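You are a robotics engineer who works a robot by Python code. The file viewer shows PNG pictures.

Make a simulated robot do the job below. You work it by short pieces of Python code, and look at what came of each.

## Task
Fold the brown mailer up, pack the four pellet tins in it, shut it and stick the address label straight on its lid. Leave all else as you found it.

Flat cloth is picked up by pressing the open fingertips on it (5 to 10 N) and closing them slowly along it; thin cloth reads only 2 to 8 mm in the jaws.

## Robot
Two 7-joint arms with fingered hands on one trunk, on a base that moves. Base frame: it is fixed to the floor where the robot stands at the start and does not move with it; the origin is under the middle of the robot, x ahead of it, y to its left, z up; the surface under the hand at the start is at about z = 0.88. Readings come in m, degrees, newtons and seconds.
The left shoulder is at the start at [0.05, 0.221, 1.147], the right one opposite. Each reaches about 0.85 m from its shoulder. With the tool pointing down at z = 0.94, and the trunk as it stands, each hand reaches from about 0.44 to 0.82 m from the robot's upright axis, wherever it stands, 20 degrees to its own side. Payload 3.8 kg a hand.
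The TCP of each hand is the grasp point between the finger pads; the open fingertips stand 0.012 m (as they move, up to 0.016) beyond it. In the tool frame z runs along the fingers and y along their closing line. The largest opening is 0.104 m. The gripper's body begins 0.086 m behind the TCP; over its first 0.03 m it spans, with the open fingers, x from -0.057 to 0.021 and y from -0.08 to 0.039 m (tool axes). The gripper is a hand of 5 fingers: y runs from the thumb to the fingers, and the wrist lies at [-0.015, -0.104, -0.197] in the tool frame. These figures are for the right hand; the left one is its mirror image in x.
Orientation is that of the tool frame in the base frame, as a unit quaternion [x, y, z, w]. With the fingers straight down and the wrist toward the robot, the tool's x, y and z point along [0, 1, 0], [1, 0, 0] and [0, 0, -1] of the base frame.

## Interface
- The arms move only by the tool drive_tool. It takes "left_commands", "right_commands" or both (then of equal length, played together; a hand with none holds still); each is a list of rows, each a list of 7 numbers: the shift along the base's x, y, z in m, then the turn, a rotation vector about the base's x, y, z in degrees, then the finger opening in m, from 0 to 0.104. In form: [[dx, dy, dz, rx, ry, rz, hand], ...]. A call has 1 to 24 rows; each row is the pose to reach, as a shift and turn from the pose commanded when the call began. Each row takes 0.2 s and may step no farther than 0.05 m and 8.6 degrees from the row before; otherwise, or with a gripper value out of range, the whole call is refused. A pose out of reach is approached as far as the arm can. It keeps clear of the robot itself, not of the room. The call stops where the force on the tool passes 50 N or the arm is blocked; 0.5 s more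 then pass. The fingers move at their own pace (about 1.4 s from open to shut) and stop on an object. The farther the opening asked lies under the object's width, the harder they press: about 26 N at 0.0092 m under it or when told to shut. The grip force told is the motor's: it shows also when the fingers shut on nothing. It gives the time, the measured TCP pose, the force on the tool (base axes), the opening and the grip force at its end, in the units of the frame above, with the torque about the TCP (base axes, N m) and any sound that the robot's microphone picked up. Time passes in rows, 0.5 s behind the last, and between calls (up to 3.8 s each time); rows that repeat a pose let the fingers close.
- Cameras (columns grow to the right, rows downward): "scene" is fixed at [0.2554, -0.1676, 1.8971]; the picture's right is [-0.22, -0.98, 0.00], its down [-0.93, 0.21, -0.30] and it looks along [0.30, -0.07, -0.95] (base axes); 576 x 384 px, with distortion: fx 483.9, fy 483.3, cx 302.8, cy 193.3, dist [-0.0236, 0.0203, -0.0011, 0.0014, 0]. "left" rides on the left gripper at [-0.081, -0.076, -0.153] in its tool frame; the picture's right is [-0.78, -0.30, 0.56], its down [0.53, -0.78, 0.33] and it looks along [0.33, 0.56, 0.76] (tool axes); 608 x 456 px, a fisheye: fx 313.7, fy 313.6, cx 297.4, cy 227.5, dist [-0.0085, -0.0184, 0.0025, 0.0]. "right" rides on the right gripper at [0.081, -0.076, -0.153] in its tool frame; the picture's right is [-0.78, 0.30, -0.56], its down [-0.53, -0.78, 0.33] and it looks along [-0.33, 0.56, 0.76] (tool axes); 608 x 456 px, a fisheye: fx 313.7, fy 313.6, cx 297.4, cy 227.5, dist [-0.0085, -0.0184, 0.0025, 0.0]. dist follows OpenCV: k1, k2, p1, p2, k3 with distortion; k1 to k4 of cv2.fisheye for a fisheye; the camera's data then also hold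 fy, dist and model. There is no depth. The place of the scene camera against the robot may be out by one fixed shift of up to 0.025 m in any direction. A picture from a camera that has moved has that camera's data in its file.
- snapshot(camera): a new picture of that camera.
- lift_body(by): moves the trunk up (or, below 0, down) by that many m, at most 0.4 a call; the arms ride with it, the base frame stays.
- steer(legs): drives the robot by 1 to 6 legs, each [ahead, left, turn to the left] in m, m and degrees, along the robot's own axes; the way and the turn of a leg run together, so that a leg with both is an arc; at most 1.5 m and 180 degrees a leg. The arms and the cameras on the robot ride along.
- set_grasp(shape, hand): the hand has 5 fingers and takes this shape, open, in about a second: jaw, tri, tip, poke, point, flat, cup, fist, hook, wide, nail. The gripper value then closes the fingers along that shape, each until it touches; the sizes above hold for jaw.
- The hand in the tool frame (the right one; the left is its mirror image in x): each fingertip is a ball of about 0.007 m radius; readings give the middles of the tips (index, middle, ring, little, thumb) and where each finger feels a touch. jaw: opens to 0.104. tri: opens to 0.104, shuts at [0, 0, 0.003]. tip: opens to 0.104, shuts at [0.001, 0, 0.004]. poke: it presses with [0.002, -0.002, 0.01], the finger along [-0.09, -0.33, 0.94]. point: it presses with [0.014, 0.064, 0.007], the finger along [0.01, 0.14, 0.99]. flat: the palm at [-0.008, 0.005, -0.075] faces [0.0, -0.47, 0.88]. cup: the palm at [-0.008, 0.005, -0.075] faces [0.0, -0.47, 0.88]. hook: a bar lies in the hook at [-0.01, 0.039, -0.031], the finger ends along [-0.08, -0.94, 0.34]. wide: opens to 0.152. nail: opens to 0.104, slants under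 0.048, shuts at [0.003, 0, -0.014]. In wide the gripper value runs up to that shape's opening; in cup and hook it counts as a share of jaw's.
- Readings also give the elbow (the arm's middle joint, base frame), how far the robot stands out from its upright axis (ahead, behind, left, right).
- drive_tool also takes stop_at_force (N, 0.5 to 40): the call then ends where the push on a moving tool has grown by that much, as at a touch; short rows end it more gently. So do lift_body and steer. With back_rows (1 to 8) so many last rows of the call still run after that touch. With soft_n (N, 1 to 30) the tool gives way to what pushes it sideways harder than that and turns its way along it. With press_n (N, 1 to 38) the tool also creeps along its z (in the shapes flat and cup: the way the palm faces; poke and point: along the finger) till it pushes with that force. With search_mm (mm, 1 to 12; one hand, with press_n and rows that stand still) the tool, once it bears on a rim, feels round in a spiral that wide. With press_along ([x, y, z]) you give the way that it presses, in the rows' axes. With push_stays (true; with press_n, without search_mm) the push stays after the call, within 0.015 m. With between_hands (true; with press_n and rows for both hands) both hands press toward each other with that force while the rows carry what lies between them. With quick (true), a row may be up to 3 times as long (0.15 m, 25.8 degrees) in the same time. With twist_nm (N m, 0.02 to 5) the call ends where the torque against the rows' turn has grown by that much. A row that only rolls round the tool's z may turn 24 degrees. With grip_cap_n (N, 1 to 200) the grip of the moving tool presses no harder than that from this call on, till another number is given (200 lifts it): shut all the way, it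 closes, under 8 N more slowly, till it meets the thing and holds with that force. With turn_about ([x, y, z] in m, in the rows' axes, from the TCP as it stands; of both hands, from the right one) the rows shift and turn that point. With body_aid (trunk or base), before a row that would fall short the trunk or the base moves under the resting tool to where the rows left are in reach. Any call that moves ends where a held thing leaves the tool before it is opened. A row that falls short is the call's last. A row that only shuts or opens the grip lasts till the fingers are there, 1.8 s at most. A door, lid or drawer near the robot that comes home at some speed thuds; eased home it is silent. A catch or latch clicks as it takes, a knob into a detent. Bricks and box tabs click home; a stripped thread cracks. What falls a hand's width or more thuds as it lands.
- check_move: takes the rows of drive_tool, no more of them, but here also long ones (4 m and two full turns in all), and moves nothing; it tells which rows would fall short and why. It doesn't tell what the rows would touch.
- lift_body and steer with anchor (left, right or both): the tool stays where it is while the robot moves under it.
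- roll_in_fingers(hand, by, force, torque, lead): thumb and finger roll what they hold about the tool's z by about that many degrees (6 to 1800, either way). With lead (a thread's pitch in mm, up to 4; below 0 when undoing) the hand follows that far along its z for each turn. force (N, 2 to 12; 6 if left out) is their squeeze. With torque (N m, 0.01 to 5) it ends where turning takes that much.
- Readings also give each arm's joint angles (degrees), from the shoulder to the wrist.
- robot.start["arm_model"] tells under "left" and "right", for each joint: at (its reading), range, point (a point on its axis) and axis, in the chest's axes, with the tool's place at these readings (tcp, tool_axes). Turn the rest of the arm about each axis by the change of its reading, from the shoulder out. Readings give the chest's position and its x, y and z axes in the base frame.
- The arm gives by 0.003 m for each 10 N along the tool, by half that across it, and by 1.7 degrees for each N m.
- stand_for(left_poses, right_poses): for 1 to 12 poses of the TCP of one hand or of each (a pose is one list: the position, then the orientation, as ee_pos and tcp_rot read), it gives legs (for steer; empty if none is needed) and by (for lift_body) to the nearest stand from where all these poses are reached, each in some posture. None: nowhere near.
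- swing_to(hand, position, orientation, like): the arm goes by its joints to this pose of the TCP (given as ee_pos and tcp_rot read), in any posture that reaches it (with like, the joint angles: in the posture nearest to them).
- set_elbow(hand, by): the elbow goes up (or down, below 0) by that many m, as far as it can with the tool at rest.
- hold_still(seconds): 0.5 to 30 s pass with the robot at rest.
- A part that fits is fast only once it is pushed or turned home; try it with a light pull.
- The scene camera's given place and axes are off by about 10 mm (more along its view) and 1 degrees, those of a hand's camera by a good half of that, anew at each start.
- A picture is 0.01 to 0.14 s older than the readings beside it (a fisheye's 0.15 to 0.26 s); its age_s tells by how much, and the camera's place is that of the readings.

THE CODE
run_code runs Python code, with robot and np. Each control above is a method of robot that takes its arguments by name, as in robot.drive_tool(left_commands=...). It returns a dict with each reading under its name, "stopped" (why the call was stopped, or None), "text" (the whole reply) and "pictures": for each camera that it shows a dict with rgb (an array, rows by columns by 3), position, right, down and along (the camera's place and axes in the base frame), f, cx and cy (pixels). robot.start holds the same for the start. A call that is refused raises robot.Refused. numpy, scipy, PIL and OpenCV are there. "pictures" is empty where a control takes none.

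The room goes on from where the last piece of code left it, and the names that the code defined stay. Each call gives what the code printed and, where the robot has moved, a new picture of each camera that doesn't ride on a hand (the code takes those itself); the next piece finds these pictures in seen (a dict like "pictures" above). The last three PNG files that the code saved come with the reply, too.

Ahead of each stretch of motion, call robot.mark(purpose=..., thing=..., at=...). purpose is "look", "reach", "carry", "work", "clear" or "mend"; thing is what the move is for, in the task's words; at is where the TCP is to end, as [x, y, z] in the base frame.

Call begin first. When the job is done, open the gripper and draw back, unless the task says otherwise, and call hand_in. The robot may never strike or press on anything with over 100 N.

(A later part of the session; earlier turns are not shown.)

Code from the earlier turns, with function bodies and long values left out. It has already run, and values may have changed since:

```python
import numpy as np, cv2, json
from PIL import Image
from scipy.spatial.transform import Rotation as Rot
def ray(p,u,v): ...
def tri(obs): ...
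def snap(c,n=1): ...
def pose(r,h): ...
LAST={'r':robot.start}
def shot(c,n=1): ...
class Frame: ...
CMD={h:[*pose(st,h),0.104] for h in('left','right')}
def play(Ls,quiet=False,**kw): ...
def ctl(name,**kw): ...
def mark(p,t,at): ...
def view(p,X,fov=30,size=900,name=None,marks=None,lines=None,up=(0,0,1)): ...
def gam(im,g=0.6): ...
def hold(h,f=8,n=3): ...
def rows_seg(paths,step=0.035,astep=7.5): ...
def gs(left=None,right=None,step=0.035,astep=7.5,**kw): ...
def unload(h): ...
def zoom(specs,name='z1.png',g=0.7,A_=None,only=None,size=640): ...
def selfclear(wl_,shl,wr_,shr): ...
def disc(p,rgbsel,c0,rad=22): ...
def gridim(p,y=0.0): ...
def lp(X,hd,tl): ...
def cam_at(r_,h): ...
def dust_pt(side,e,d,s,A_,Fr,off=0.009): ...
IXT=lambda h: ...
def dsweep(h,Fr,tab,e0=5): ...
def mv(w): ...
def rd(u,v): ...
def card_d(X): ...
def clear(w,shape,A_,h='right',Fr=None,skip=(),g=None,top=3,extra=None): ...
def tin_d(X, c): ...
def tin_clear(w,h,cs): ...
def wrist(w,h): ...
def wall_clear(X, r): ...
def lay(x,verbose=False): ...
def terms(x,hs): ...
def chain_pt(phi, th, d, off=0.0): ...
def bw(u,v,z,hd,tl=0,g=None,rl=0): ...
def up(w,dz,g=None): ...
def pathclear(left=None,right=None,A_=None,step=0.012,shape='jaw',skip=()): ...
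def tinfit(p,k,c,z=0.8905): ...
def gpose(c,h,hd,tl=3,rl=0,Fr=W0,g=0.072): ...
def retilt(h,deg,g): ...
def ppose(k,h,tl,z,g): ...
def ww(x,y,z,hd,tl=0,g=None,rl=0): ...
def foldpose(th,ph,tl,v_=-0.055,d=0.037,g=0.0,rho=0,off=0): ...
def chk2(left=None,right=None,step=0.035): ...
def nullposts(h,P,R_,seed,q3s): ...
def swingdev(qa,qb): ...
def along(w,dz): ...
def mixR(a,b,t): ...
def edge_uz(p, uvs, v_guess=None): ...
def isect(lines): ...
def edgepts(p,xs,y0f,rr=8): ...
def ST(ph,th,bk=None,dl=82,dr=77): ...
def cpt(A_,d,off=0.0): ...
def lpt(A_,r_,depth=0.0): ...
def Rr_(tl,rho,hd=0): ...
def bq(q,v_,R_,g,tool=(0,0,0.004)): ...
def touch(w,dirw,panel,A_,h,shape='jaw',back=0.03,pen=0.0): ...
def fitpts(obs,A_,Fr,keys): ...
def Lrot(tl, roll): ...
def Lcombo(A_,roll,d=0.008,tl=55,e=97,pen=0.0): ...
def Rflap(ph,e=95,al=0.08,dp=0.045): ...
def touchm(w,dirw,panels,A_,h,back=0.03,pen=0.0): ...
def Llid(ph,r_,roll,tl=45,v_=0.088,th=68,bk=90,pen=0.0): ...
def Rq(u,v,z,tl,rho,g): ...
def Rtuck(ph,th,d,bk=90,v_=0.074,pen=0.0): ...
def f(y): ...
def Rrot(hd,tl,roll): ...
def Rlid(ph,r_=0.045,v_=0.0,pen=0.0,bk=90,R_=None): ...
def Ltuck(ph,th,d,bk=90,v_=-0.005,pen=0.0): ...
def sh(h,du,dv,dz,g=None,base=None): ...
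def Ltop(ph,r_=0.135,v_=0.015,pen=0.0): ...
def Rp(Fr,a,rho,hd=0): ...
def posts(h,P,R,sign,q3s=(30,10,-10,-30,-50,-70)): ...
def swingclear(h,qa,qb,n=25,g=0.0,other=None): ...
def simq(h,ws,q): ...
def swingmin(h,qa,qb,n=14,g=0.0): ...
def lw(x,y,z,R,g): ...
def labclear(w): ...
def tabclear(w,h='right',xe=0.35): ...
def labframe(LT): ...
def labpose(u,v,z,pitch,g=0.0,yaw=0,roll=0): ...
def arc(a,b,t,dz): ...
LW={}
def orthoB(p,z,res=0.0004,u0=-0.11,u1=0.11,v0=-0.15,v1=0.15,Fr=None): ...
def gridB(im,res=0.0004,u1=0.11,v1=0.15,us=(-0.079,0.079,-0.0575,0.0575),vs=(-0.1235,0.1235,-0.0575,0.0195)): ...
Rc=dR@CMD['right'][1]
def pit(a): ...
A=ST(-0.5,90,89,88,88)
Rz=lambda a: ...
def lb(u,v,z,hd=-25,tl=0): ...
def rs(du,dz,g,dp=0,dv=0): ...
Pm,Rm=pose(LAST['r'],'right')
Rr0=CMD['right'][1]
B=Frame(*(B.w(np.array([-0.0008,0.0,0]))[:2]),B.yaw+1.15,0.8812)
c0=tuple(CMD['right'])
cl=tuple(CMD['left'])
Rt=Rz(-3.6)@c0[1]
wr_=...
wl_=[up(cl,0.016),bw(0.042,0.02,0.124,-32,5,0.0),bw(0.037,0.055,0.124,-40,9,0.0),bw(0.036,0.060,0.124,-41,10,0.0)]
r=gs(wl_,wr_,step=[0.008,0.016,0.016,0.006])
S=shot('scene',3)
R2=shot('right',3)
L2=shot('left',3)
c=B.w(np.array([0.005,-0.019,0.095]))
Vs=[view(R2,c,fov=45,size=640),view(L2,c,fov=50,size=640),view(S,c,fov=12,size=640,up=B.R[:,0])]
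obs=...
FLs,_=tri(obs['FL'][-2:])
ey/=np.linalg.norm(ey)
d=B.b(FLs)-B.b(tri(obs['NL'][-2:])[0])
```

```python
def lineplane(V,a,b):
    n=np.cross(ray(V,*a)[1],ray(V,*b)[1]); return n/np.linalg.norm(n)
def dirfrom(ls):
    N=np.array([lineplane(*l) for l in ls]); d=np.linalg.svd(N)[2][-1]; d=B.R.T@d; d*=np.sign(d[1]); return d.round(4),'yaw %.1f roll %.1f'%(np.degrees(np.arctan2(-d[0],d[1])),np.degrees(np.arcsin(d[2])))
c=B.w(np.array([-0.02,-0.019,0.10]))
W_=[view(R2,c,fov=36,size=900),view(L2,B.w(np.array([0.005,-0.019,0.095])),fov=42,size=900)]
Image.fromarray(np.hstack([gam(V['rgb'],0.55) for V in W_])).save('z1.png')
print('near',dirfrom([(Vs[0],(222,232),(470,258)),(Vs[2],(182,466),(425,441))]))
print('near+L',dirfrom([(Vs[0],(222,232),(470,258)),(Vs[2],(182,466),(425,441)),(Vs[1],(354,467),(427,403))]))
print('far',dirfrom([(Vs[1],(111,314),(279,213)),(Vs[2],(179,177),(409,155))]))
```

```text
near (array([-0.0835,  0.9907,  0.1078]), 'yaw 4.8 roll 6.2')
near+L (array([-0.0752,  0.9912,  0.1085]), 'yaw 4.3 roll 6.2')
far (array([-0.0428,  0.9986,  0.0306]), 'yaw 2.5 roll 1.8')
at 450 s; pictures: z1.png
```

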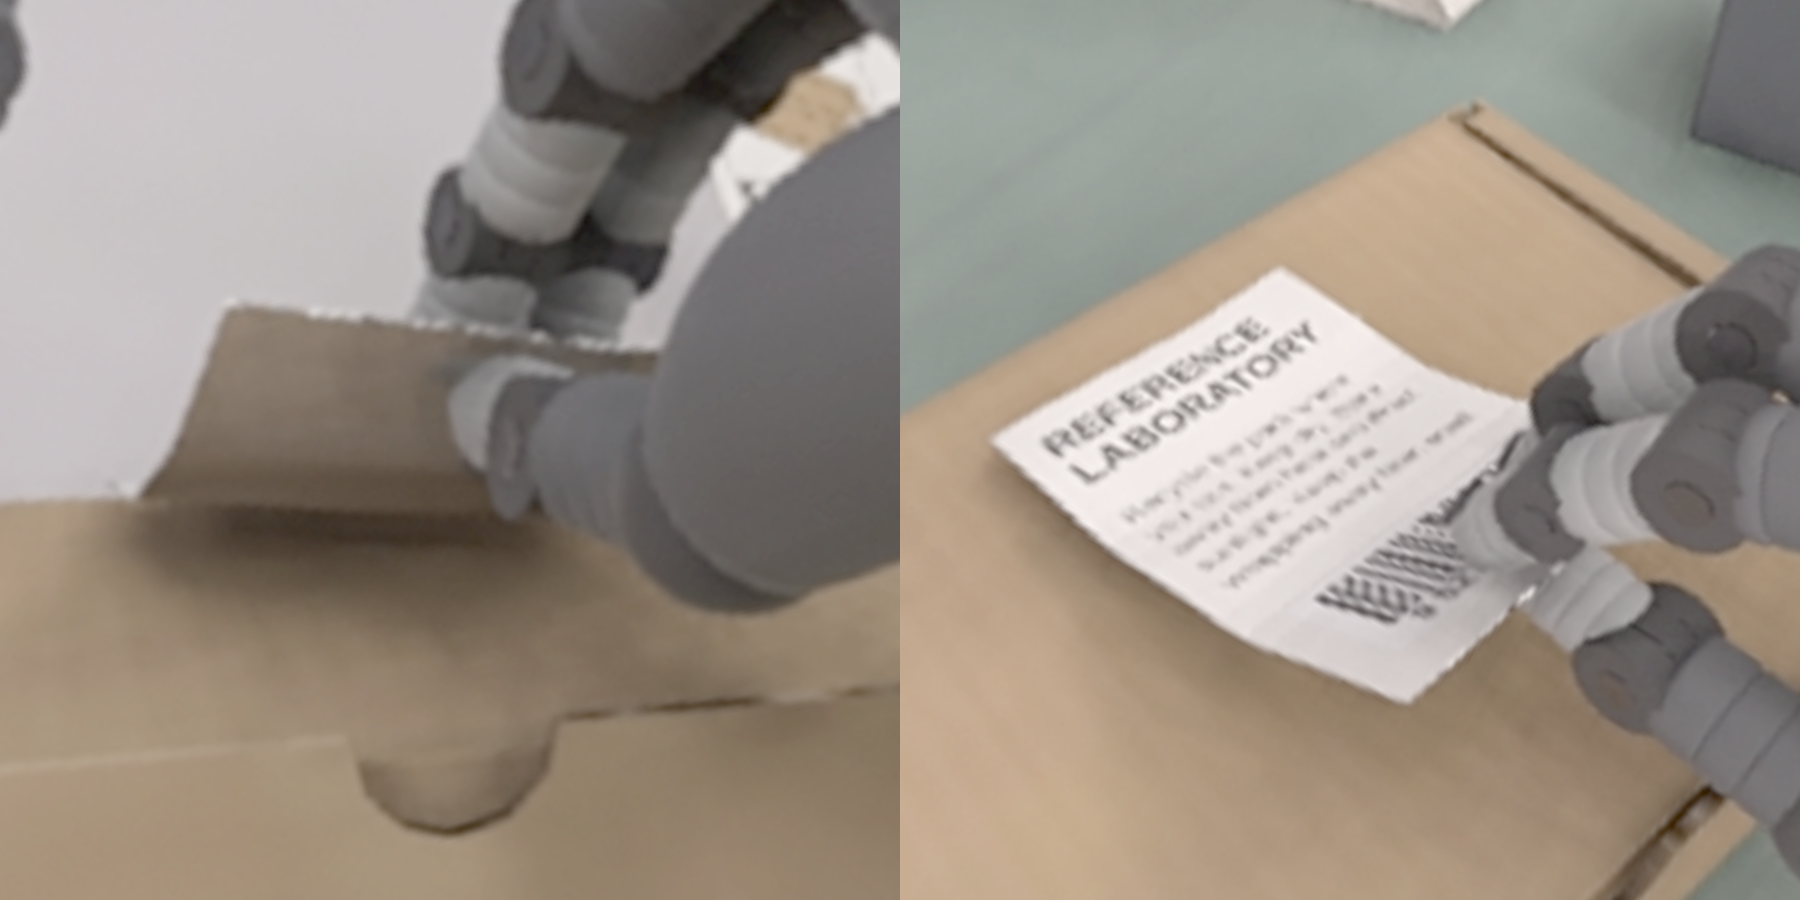

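```python
c0=tuple(CMD['right'])
Rn=Rz(-4.2)@Rot.from_rotvec(B.R[:,0]*np.radians(-5.8)).as_matrix()@c0[1]
wr_=[(B.w(np.array([-0.0400,-0.0195,0.1088])),mixR(c0[1],Rn,0.5),0.0),(B.w(np.array([-0.0400,-0.019,0.1085])),Rn,0.0)]
pathclear(None,wr_,A,step=0.006); print(chk2(None,wr_))
mark('mend','address label',wr_[-1][0])
r=gs(None,wr_,step=0.006,astep=3)
print(r['right_fingertips'],[l for l in r['text'].split('\n') if 'touch' in l or 'sound' in l])
snap('scene'); S=shot('scene',3); R2=shot('right',3); L2=shot('left',3)
Image.fromarray(np.hstack([gridB(orthoB(S,0.080)),gridB(orthoB(L2,0.080))])).save('z2.png')
c=B.w(np.array([0.005,-0.019,0.095]))
Vs=[view(R2,c,fov=45,size=640),view(L2,c,fov=50,size=640),view(S,c,fov=12,size=640,up=B.R[:,0])]
Image.fromarray(np.hstack([V['im'] for V in Vs])).save('z1.png')
```

```text
right 2 [(7, 'front', 'thumb', 0), (7, 'lid', 'thumb', 0), (7, 'tuck', 'thumb', 1), (52, 'dustR', 'tip3', 0), (53, 'table', 'body', 0), (54, 'inR', 'tip3', 0)]
self (82, 'tip0', 'tip0', 1)
every row is in reach
t 451.1 stopped: None
  left box [0.0386 0.0616 0.122 ] err [ 2.9943  0.6    -2.    ] ang 0.3 F [-0.0656 -0.6676 -0.2   ] w 0.0 gf 20.0 q [59.9, 8.9, -30.9, 61.9, 60.3, -71.8, -37.4]
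  right box [-0.0397 -0.0204  0.1087] err [-0.1832 -1.3965  0.2   ] ang 0.1 F [ 0.3437 -0.618   0.3   ] w 0.0019 gf 12.1 q [25.7, 12.1, -61.5, 95.3, 103.6, 82.3, -83.2]
  | right_touch: [[0.0074, 0.0007, 0.0021], [-0.009, 0.0031, 0.0033], -, -, [0.001, 0.0021, 0.0015]]
  | right joints allow a turn about the tool's z of: [50.0, -90.0]
[[0.0083, 0.0048, 0.0029], [-0.0076, 0.008, 0.0052], [-0.0252, -0.0042, -0.065], [-0.0378, -0.005, -0.071], [0.0007, -0.0034, 0.0009]] ['right_touch: [[0.0074, 0.0007, 0.0021], [-0.009, 0.0031, 0.0033], -, -, [0.001, 0.0021, 0.0015]]']
at 451 s; pictures: scene, z2.png, z1.png
```

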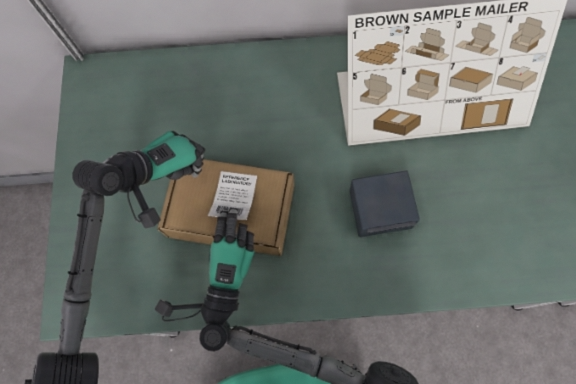

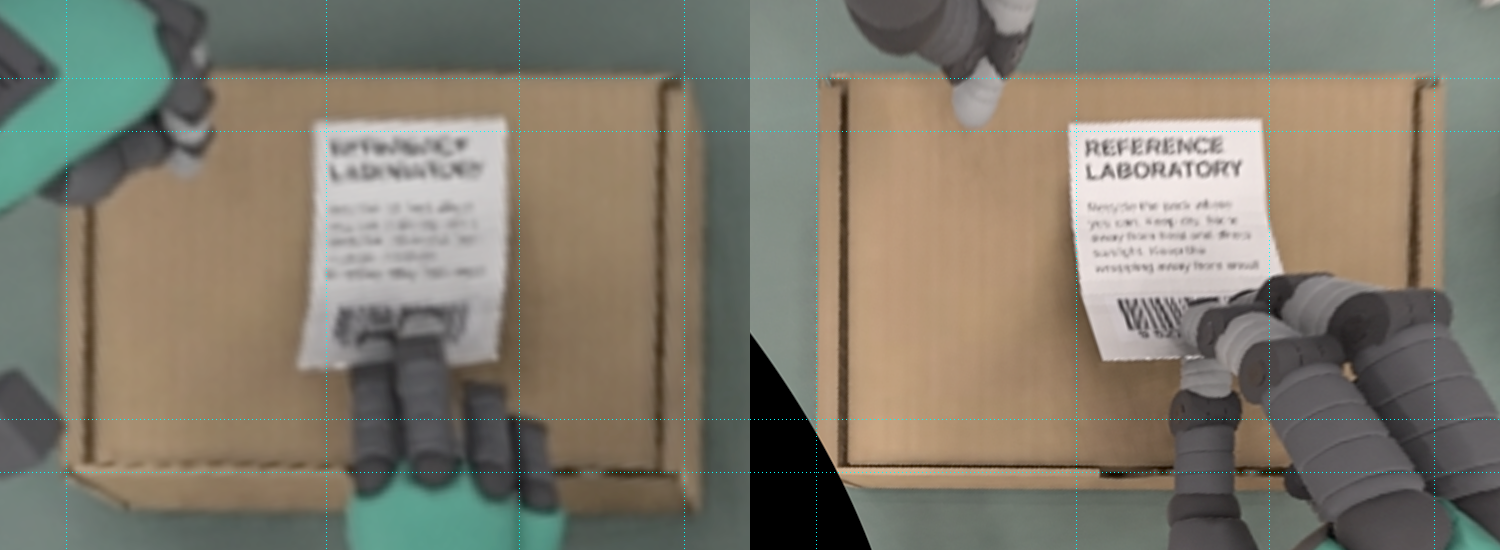

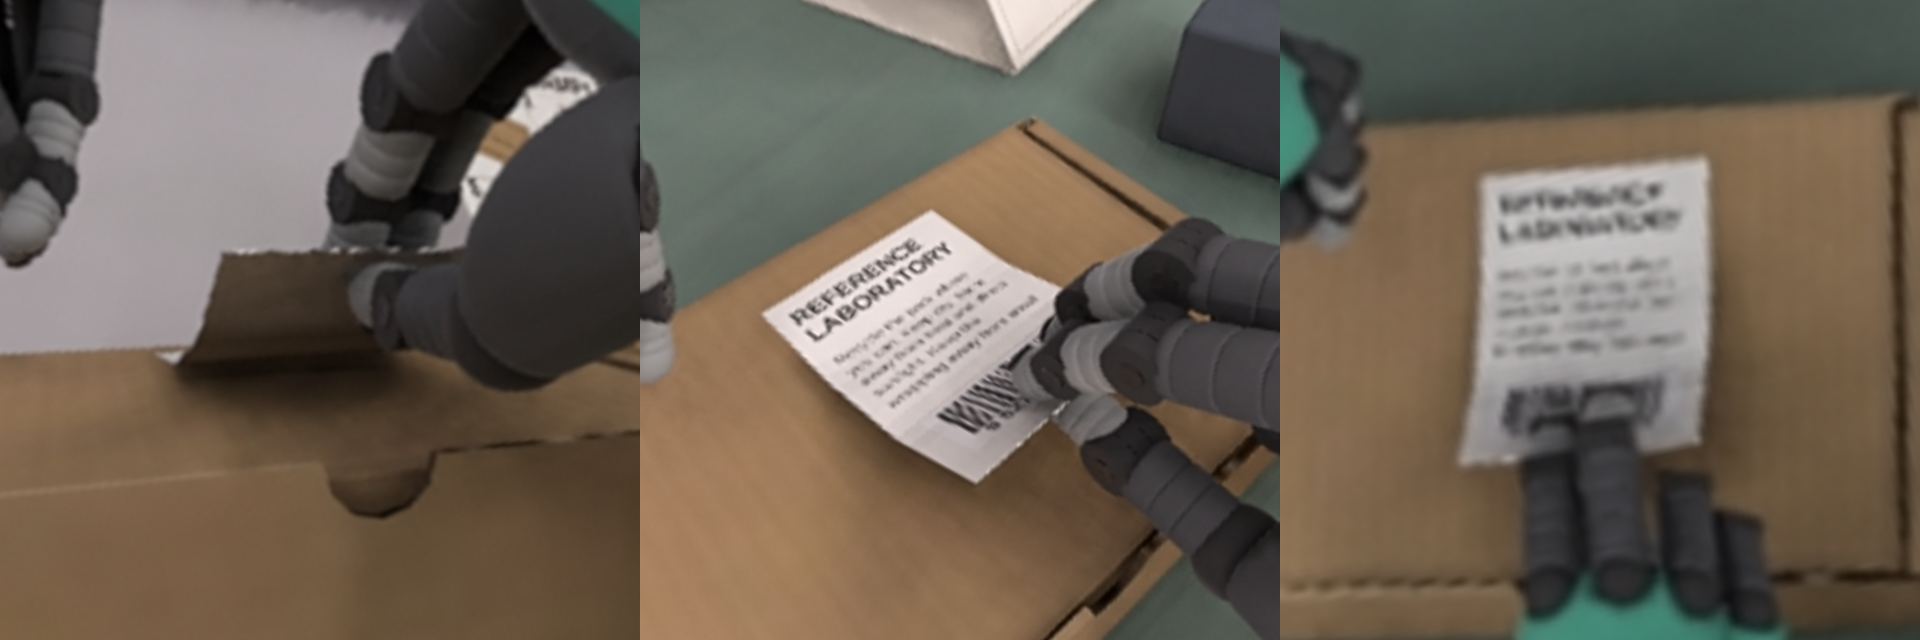

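```python
c0=tuple(CMD['right'])
eL=np.array([0.002,0.0,-0.0025])
def lb(u,v,z,hd=-25,tl=-4,g=0.010): return bw(u-eL[0],v-eL[1],z-eL[2],hd,tl,g)
wl_=[lb(0.038,0.02,0.119,-33,4,0.008),lb(0.039,-0.016,0.109,-25,-3),lb(0.039,-0.020,0.102),lb(0.039,-0.020,0.0955)]
wr_=[(c0[0],Rz(-1.4)@c0[1],0.0)]
pathclear(wl_,wr_,A,step=0.006); print(chk2(wl_,wr_))
sc=min(selfclear(w,'jaw',wr_[0],'jaw') for w in rows_seg({'left':wl_},0.006)['left']); print(sc)
if sc[0]>15:
    mark('work','address label',wl_[-1][0])
    r=gs(wl_,wr_,step=[0.022,0.02,0.01,0.008])
    r=hold('left',12,6)
    print(r['left_fingertips'],[l for l in r['text'].split('\n') if 'touch' in l or 'sound' in l])
    snap('scene'); S=shot('scene',3); R2=shot('right',3); L2=shot('left',3)
    Image.fromarray(np.hstack([gridB(orthoB(S,0.080)),gridB(orthoB(L2,0.080))])).save('z2.png')
    c=B.w(np.array([0.02,-0.019,0.09]))
    Vs=zoom([(R2,c,35),(L2,c,55)],'z1.png',size=800)
```

```text
left 18 [(5, 'lid', 'tip1', 17), (19, 'back', 'tip2', 17), (55, 'dustL', 'tip2', 0), (57, 'inL', 'tip2', 0), (58, 'topL', 'tip2', 0), (64, 'earBL', 'tip2', 0), (71, 'sideL', 'tip3', 2)]
right 18 [(7, 'front', 'thumb', 0), (7, 'lid', 'thumb', 0), (7, 'tuck', 'thumb', 0), (54, 'dustR', 'tip3', 0), (54, 'table', 'body', 0), (56, 'inR', 'tip3', 0)]
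self (29, 'thumb', 'tip0', 17)
every row is in reach
(29, 'thumb', 'tip0')
t 452.7 stopped: None
  left box [ 0.0383 -0.0181  0.096 ] err [ 1.8647  1.269  -2.    ] ang 0.2 F [-0.6457  0.2882  0.3   ] w 0.0103 gf 0.2 q [63.1, -1.2, -41.8, 59.5, 40.9, -74.9, -7.4]
  right box [-0.0395 -0.0194  0.1088] err [ 0.3168 -0.5965  0.3   ] ang 0.2 F [-0.6895 -0.1569  0.    ] w 0.0019 gf 12.0 q [25.9, 11.0, -61.4, 94.4, 103.1, 83.3, -83.7]
  | right_touch: [[0.0073, 0.0012, 0.0017], [-0.009, 0.0032, 0.0042], -, -, [0.001, 0.0009, 0.0027]]
  | left joints allow a turn about the tool's z of: [30.0, -80.0]
  | right joints allow a turn about the tool's z of: [50.0, -90.0]
t 454.4 stopped: None
  left box [ 0.0398 -0.0185  0.0921] err [ 3.1647  0.369  -5.9   ] ang 0.8 F [ 1.9393  0.5283 12.9   ] w 0.0103 gf 0.1 q [62.4, -1.1, -41.8, 59.4, 40.6, -73.6, -7.7]
  right box [-0.0403 -0.0202  0.1098] err [-0.6832 -0.9965  1.3   ] ang 0.3 F [ 2.14    0.2839 -1.6   ] w 0.0018 gf 12.5 q [25.9, 11.0, -61.4, 94.3, 103.1, 83.3, -83.6]
  | left_mean force: [1.23, -0.13, 8.73]
  | left_still pressing with: 12
  | left_touch: [[-0.0091, 0.0113, 0.011], [0.0093, 0.0098, 0.0113], -, -, -]
  | right_mean force: [0.79, -0.02, -0.29]
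  | right_touch: [[0.0063, 0.0013, 0.0021], [-0.0088, 0.0033, 0.0041], -, -, [0.0015, 0.0011, 0.0021]]
  | left joints allow a turn about the tool's z of: [30.0, -80.0]
[[-0.0054, 0.0112, 0.003], [0.0103, 0.0113, 0.0045], [0.0285, 0.0126, -0.0003], [0.0425, 0.0136, -0.0129], [0.0001, -0.0124, 0.0033]] ['left_touch: [[-0.0091, 0.0113, 0.011], [0.0093, 0.0098, 0.0113], -, -, -]', 'right_touch: [[0.0063, 0.0013, 0.0021], [-0.0088, 0.0033, 0.0041], -, -, [0.0015, 0.0011, 0.0021]]']
at 454 s; pictures: scene, z2.png, z1.png
```

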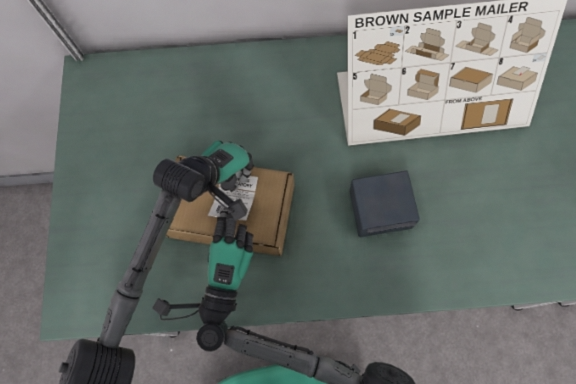

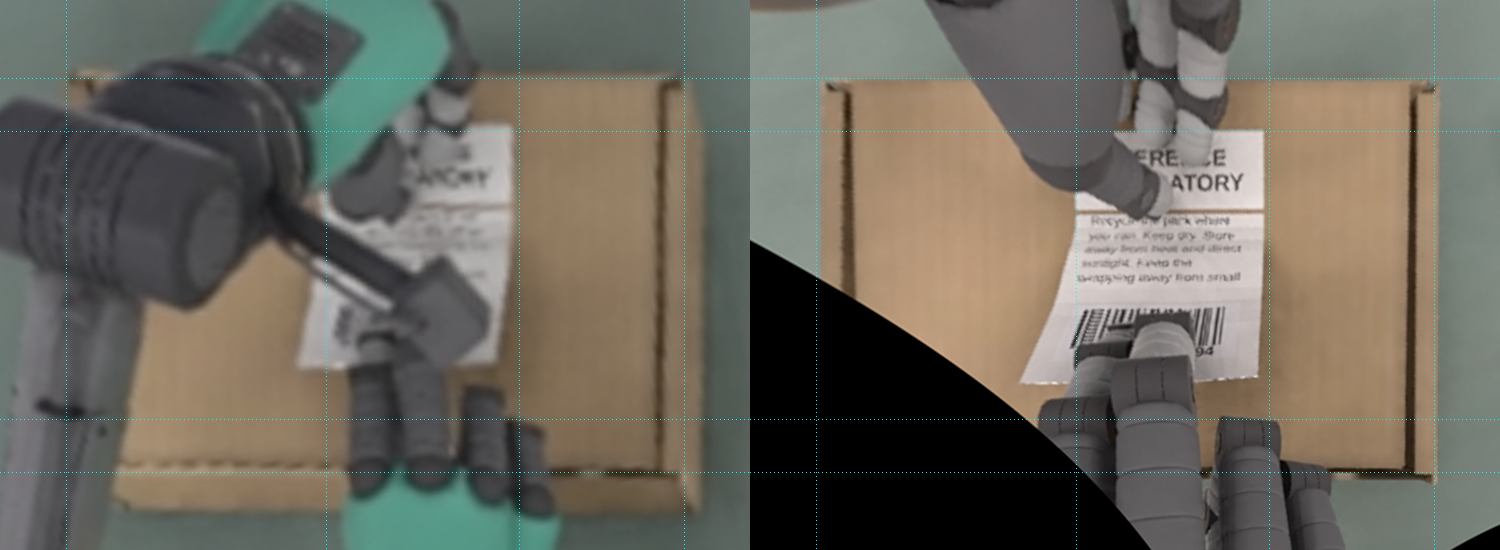

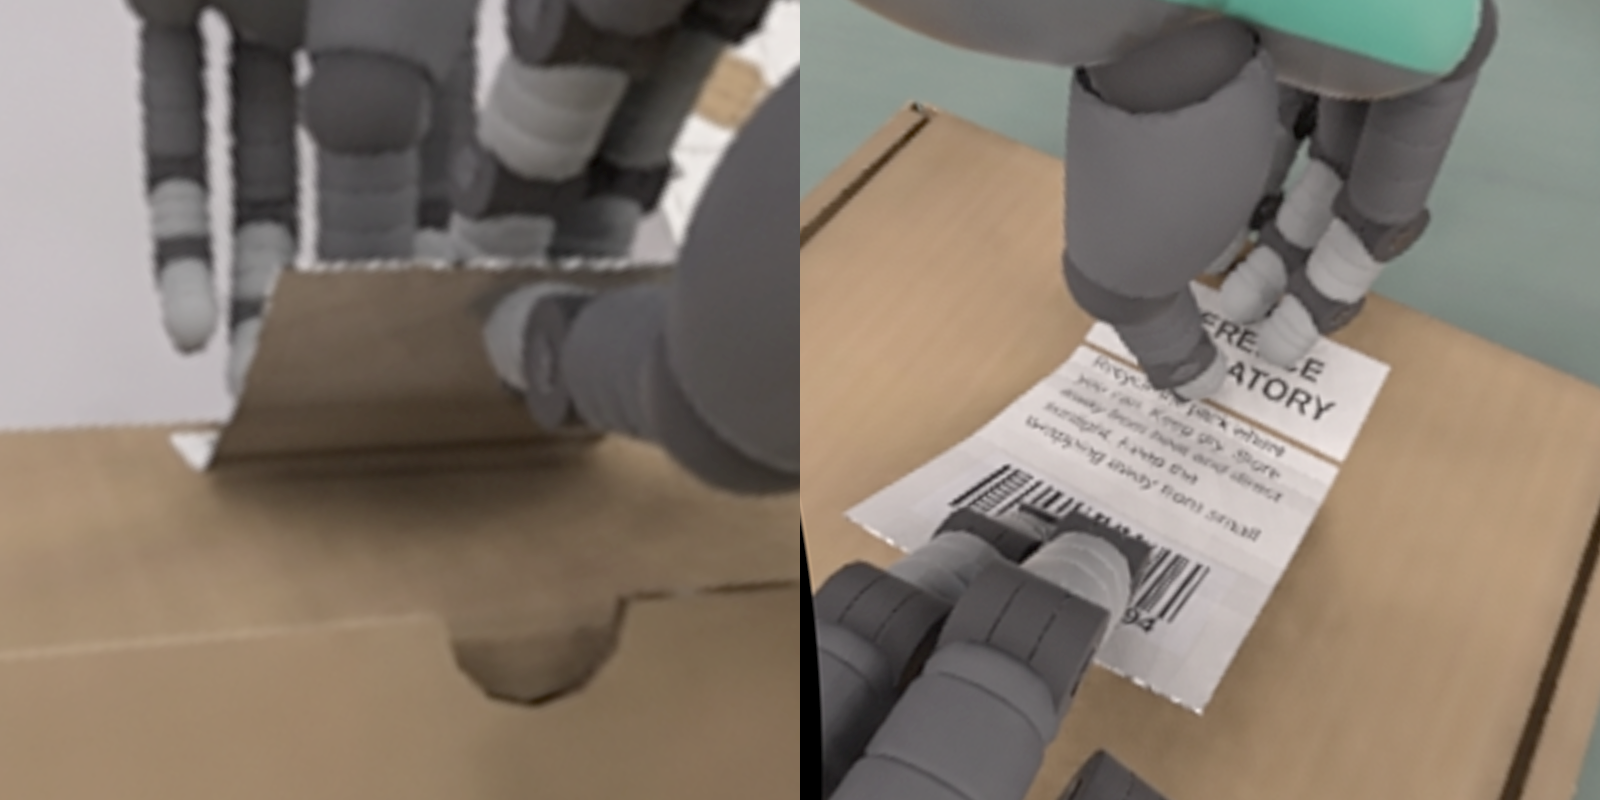

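```python
c0=tuple(CMD['right']); yv=c0[1][:,1]
rows=[(c0[0],c0[1],0.012),(c0[0]+yv*0.003,c0[1],0.02),(c0[0]+yv*0.006,c0[1],0.026),(c0[0]+yv*0.006,c0[1],0.026)]
print([clear(w,'jaw',A,'right',B,top=1)[0] for w in rows],[selfclear(tuple(CMD['left']),'jaw',w,'jaw') for w in rows])
mark('clear','address label',rows[-1][0])
r=play({'right':rows})
print(r['right_fingertips'],r['right_gripper_width'],[l for l in r['text'].split('\n') if 'touch' in l or 'sound' in l])
snap('scene'); S=shot('scene',3); R2=shot('right',3); L2=shot('left',3)
Image.fromarray(np.hstack([gridB(orthoB(S,0.080)),gridB(orthoB(L2,0.080))])).save('z2.png')
c=B.w(np.array([-0.01,-0.019,0.095]))
Vs=zoom([(R2,c,40),(L2,c,60)],'z1.png',size=800)
```

```text
[(3, 'front', 'thumb'), (4, 'front', 'thumb'), (4, 'lid', 'thumb'), (4, 'lid', 'thumb')] [(26, 'thumb', 'tip0'), (22, 'thumb', 'tip0'), (18, 'thumb', 'tip0'), (18, 'thumb', 'tip0')]
t 457.2 stopped: None
  left box [ 0.038  -0.0183  0.093 ] err [-1.6  0.8  0.9] ang 0.4 F [-0.6516  1.1426 14.4   ] w 0.0087 gf 0.0 q [62.4, -1.1, -41.7, 59.6, 40.7, -73.7, -7.7]
  right box [-0.0382 -0.0202  0.1132] err [-0.7347  0.0356 -0.6698] ang 0.3 F [ 0.6815 -0.3816 -0.4   ] w 0.025 gf 0.0 q [26.1, 11.2, -60.9, 94.8, 103.5, 82.8, -84.1]
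  | left_still pressing with: 12
  | left_touch: [[-0.0082, 0.0126, 0.0131], [0.008, 0.0114, 0.0119], -, -, -]
  | right_touch: [-, -, -, -, [0.002, -0.015, 0.0047]]
  | right joints allow a turn about the tool's z of: [50.0, -90.0]
[[0.0093, 0.0194, 0.004], [-0.0095, 0.0196, 0.0042], [-0.0248, -0.007, -0.056], [-0.0375, -0.0084, -0.0618], [0.0003, -0.0215, 0.003]] 0.025 ['left_touch: [[-0.0082, 0.0126, 0.0131], [0.008, 0.0114, 0.0119], -, -, -]', 'right_touch: [-, -, -, -, [0.002, -0.015, 0.0047]]']
at 457 s; pictures: scene, z2.png, z1.png
```

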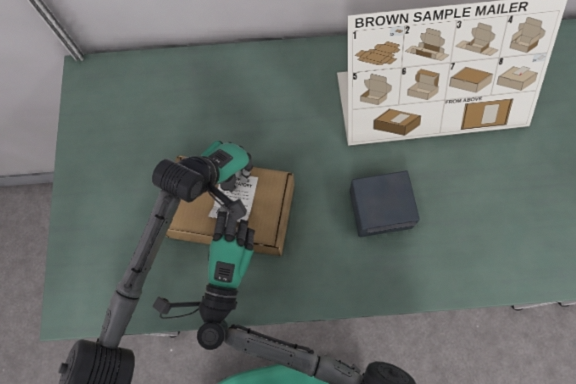

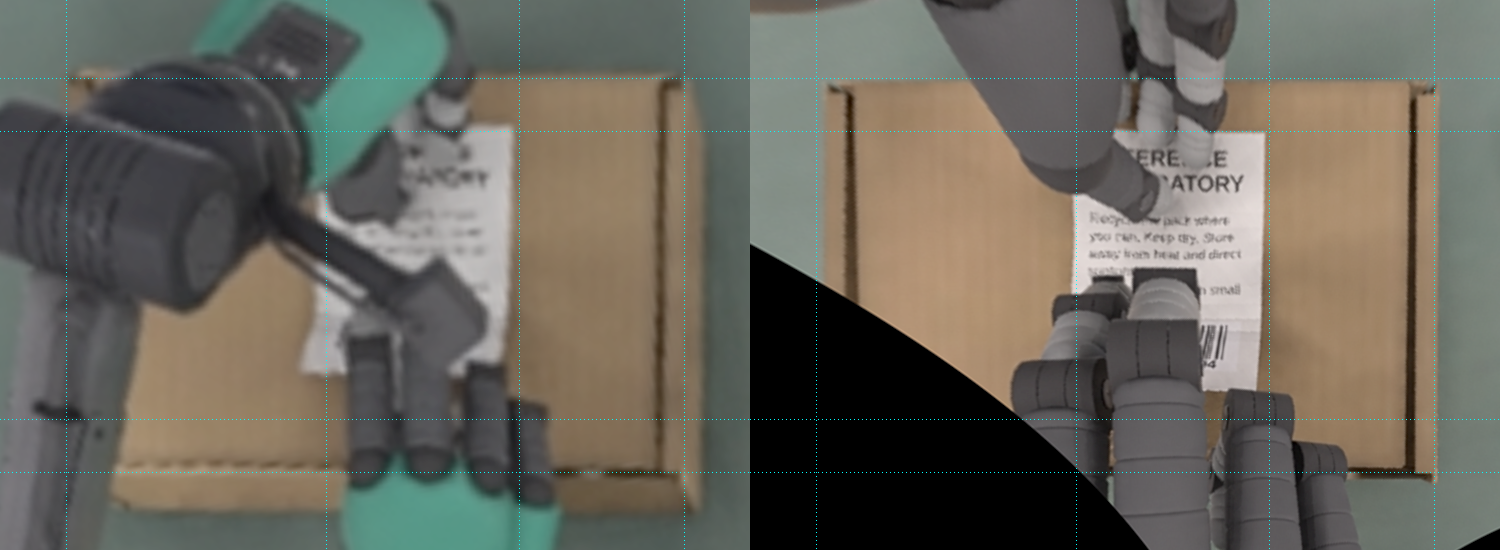

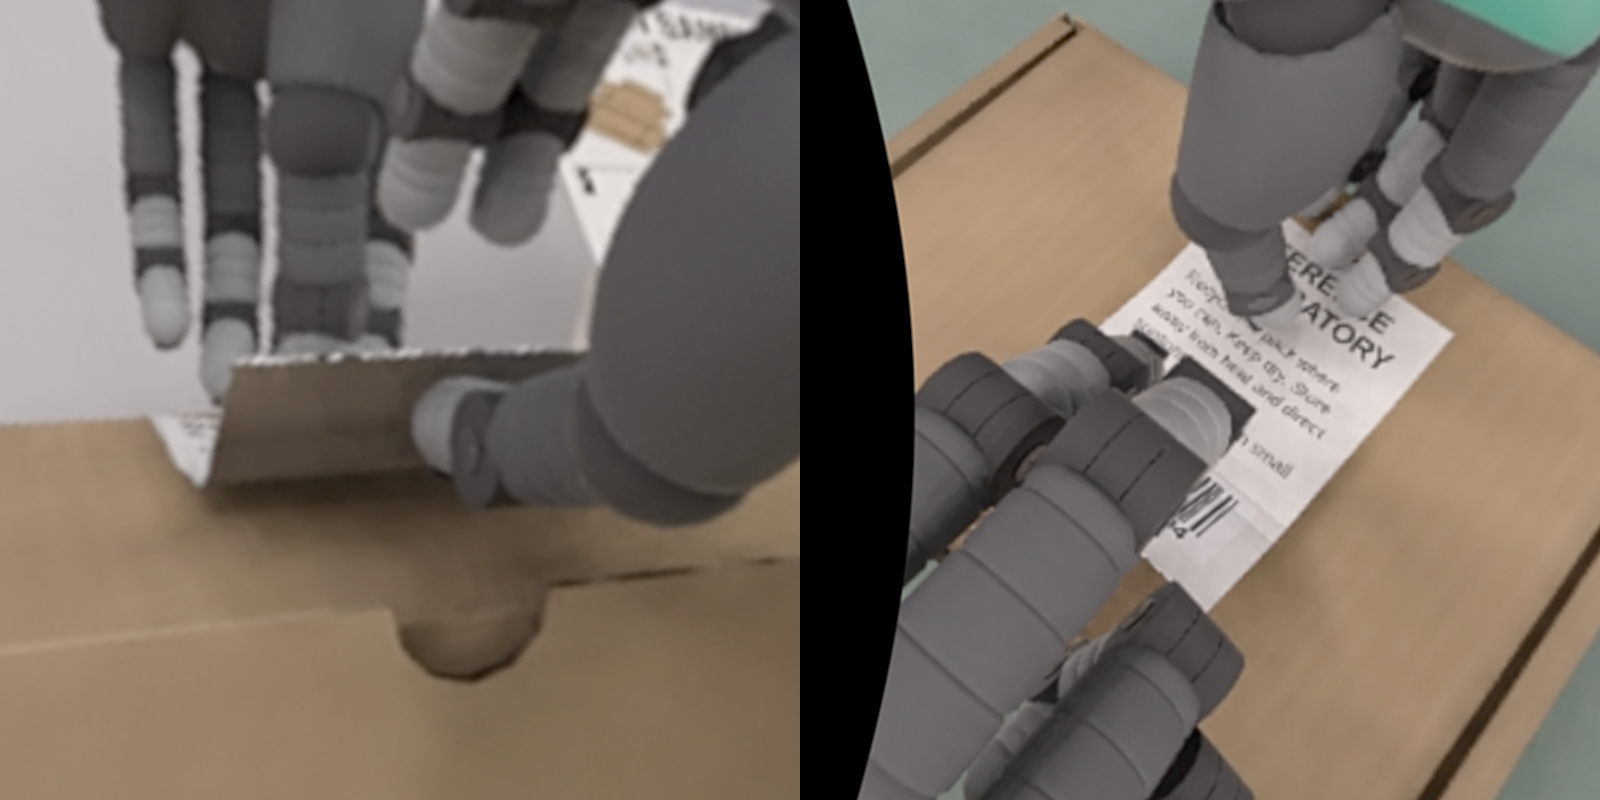

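```python
c0=tuple(CMD['right'])
wr_=[(c0[0]+B.R@np.array([-0.036,0,0.001]),c0[1],0.026)]
mark('clear','address label',wr_[-1][0])
r=gs(None,wr_,step=0.005,stop_at_force=5)
print(r['right_fingertips'],r['right_gripper_width'],[l for l in r['text'].split('\n') if 'touch' in l or 'sound' in l])
snap('scene'); S=shot('scene',3); R2=shot('right',3); L2=shot('left',3)
Image.fromarray(np.hstack([gridB(orthoB(S,0.080)),gridB(orthoB(L2,0.080))])).save('z2.png')
c=B.w(np.array([-0.02,-0.019,0.09]))
Vs=zoom([(R2,c,35),(L2,c,60)],'z1.png',size=800)
```

```text
t 458.4 stopped: stopped in row 3 (right hand): the force on the tool changed by as much as was asked; the commanded pose now lies on the row's line, as far along as the tool got
  left box [ 0.0384 -0.0197  0.0912] err [-1.8 -0.6 -0.9] ang 0.3 F [-0.7909 -0.7311 11.1   ] w 0.0104 gf 0.0 q [62.4, -1.1, -41.7, 59.6, 40.8, -73.8, -7.7]
  right box [-0.0412 -0.0203  0.1132] err [ 30.0855 -11.8363  -1.6698] ang 0.2 F [1.5161 0.7946 0.    ] w 0.0267 gf 0.1 q [25.6, 11.1, -61.0, 95.2, 103.0, 83.2, -84.2]
  | left_still pressing with: 12
  | left_touch: [[-0.0081, 0.0142, 0.0115], -, -, -, -]
  | right_touch: [-, -, -, -, [0.001, -0.0139, 0.0045]]
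  | right joints allow a turn about the tool's z of: [50.0, -90.0]
  | stopped in row 3 (right hand): the force on the tool changed by as much as was asked; the commanded pose now lies on the row's line, as far along as the tool got
[[0.0093, 0.0194, 0.004], [-0.0095, 0.0196, 0.0042], [-0.0248, -0.007, -0.056], [-0.0375, -0.0084, -0.0618], [-0.0002, -0.021, 0.0028]] 0.0267 ['left_touch: [[-0.0081, 0.0142, 0.0115], -, -, -, -]', 'right_touch: [-, -, -, -, [0.001, -0.0139, 0.0045]]']
at 458 s; pictures: scene, z2.png, z1.png
```

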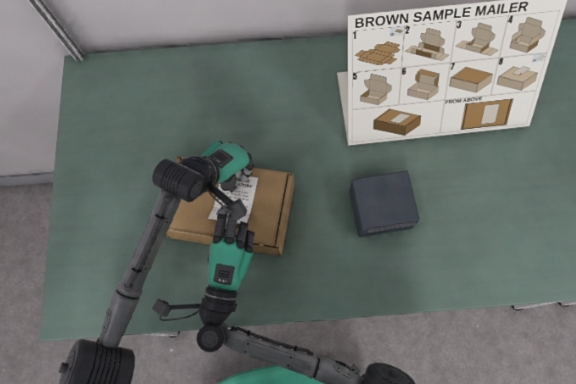

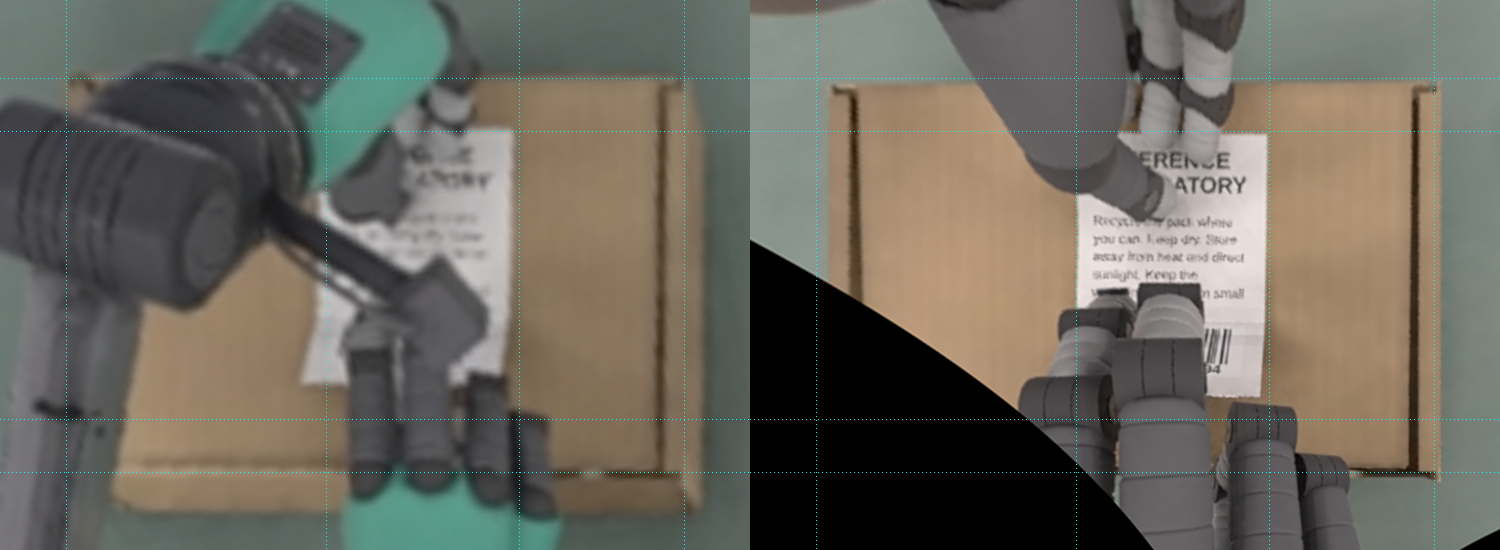

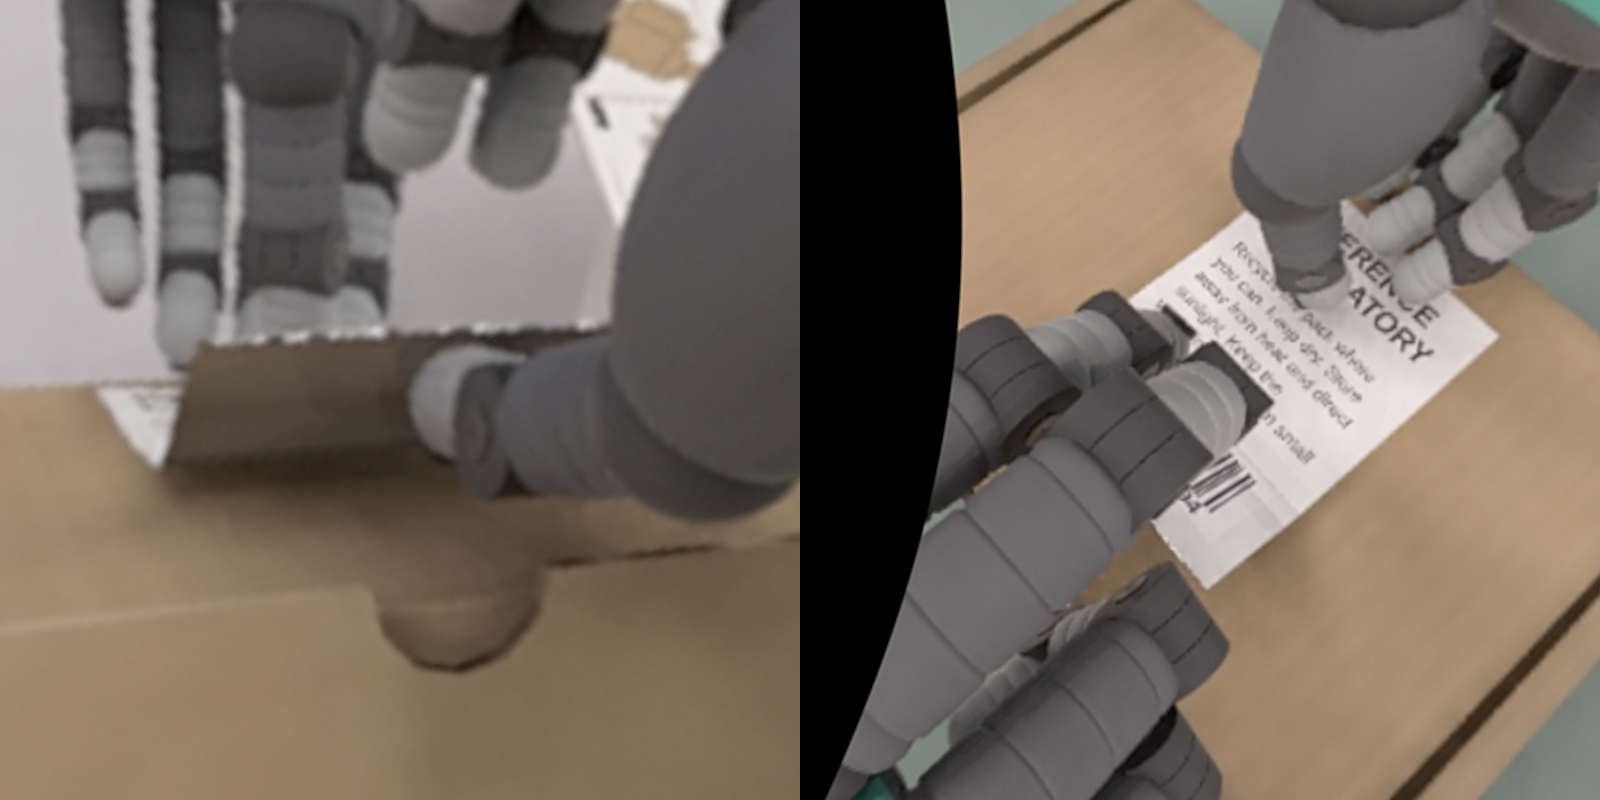

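```python
r=ctl('hold_still',seconds=1.0)
print(r['text'])
Pm,Rm=pose(r,'right'); th=Pm+Rm@np.array(r['right_fingertips'][4]); print('thumb centre',B.b(th).round(4),'tool z',(B.R.T@Rm[:,2]).round(3),'tool y',(B.R.T@Rm[:,1]).round(3))
S=shot('scene',3); R2=shot('right',3); L2=shot('left',3)
Vs=[view(R2,th,fov=28,size=900),view(L2,B.w(np.array([-0.02,-0.045,0.09])),fov=36,size=900)]
Image.fromarray(np.hstack([gam(V['rgb'],0.6) for V in Vs])).save('z1.png')
```

```text
t 459.4 stopped: None
  left box [ 0.0393 -0.0198  0.0922] err [-0.9 -1.   0.1] ang 0.3 F [ 0.6377 -0.8266 12.    ] w 0.0102 gf 0.0 q [62.4, -1.2, -41.8, 59.5, 40.7, -73.7, -7.7]
  right box [-0.0415 -0.0193  0.1137] err [0.1 1.  0.5] ang 0.0 F [0.0576 0.1291 0.1   ] w 0.0261 gf 0.1 q [25.6, 11.1, -61.0, 95.3, 103.0, 83.1, -84.3]
  | left_mean force: [-0.55, -0.66, 11.3]
  | left_still pressing with: 12
  | left_touch: [[-0.0084, 0.0133, 0.0116], -, -, -, -]
  | right_mean force: [0.97, 0.22, -0.73]
  | right_touch: [-, -, -, -, [0.001, -0.0144, 0.0049]]
t: 459.4
left_ee_pos: [0.6266, -0.0934, 0.9734]
left_tcp_rot: [0.926, 0.376, -0.012, -0.025]
left_wrist_force: [0.3, -1.0, 12.0]
left_mean force: [-0.55, -0.66, 11.3]
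left_still pressing with: 12
left_torque: [-0.14, -0.02, 0.01]
left_gripper_width: 0.0102
left_gripper_force: 0.0
left_shape: jaw
left_fingertips: [[-0.006, 0.0122, 0.004], [0.0115, 0.0121, 0.0036], [0.0285, 0.0126, -0.0003], [0.0425, 0.0136, -0.0129], [0.0001, -0.0124, 0.0033]]
left_touch: [[-0.0084, 0.0133, 0.0116], -, -, -, -]
left_joint angles: [62.4, -1.2, -41.8, 59.5, 40.7, -73.7, -7.7]
left_elbow: [0.3097, 0.1681, 1.1017]
right_ee_pos: [0.5513, -0.0641, 0.9949]
right_tcp_rot: [0.718, 0.433, 0.368, 0.402]
right_wrist_force: [0.1, 0.1, 0.1]
right_mean force: [0.97, 0.22, -0.73]
right_torque: [0.0, -0.04, 0.0]
right_gripper_width: 0.0261
right_gripper_force: 0.1
right_shape: tri
right_fingertips: [[0.0093, 0.0194, 0.004], [-0.0095, 0.0196, 0.0042], [-0.0248, -0.007, -0.056], [-0.0375, -0.0084, -0.0618], [-0.0002, -0.021, 0.0028]]
right_touch: [-, -, -, -, [0.001, -0.0144, 0.0049]]
right_joint angles: [25.6, 11.1, -61.0, 95.3, 103.0, 83.1, -84.3]
right_elbow: [0.17, -0.2778, 0.967]
trunk travel left (down, up): [-0.307, 0.15]
robot x, y, heading: [0.0197, -0.0263, -0.4]
stands out: [0.673, 0.38, 0.34, 0.319]
chest position: [0.0064, -0.0245, 1.2363]
chest axes: [[0.9982, -0.0062, -0.0592], [0.0062, 1.0, -0.0002], [0.0592, -0.0002, 0.9982]]
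thumb centre [-0.0476 -0.0159  0.0937] tool z [ 0.911  0.072 -0.406] tool y [ 0.412 -0.165  0.896]
at 459 s; pictures: scene, z1.png
```

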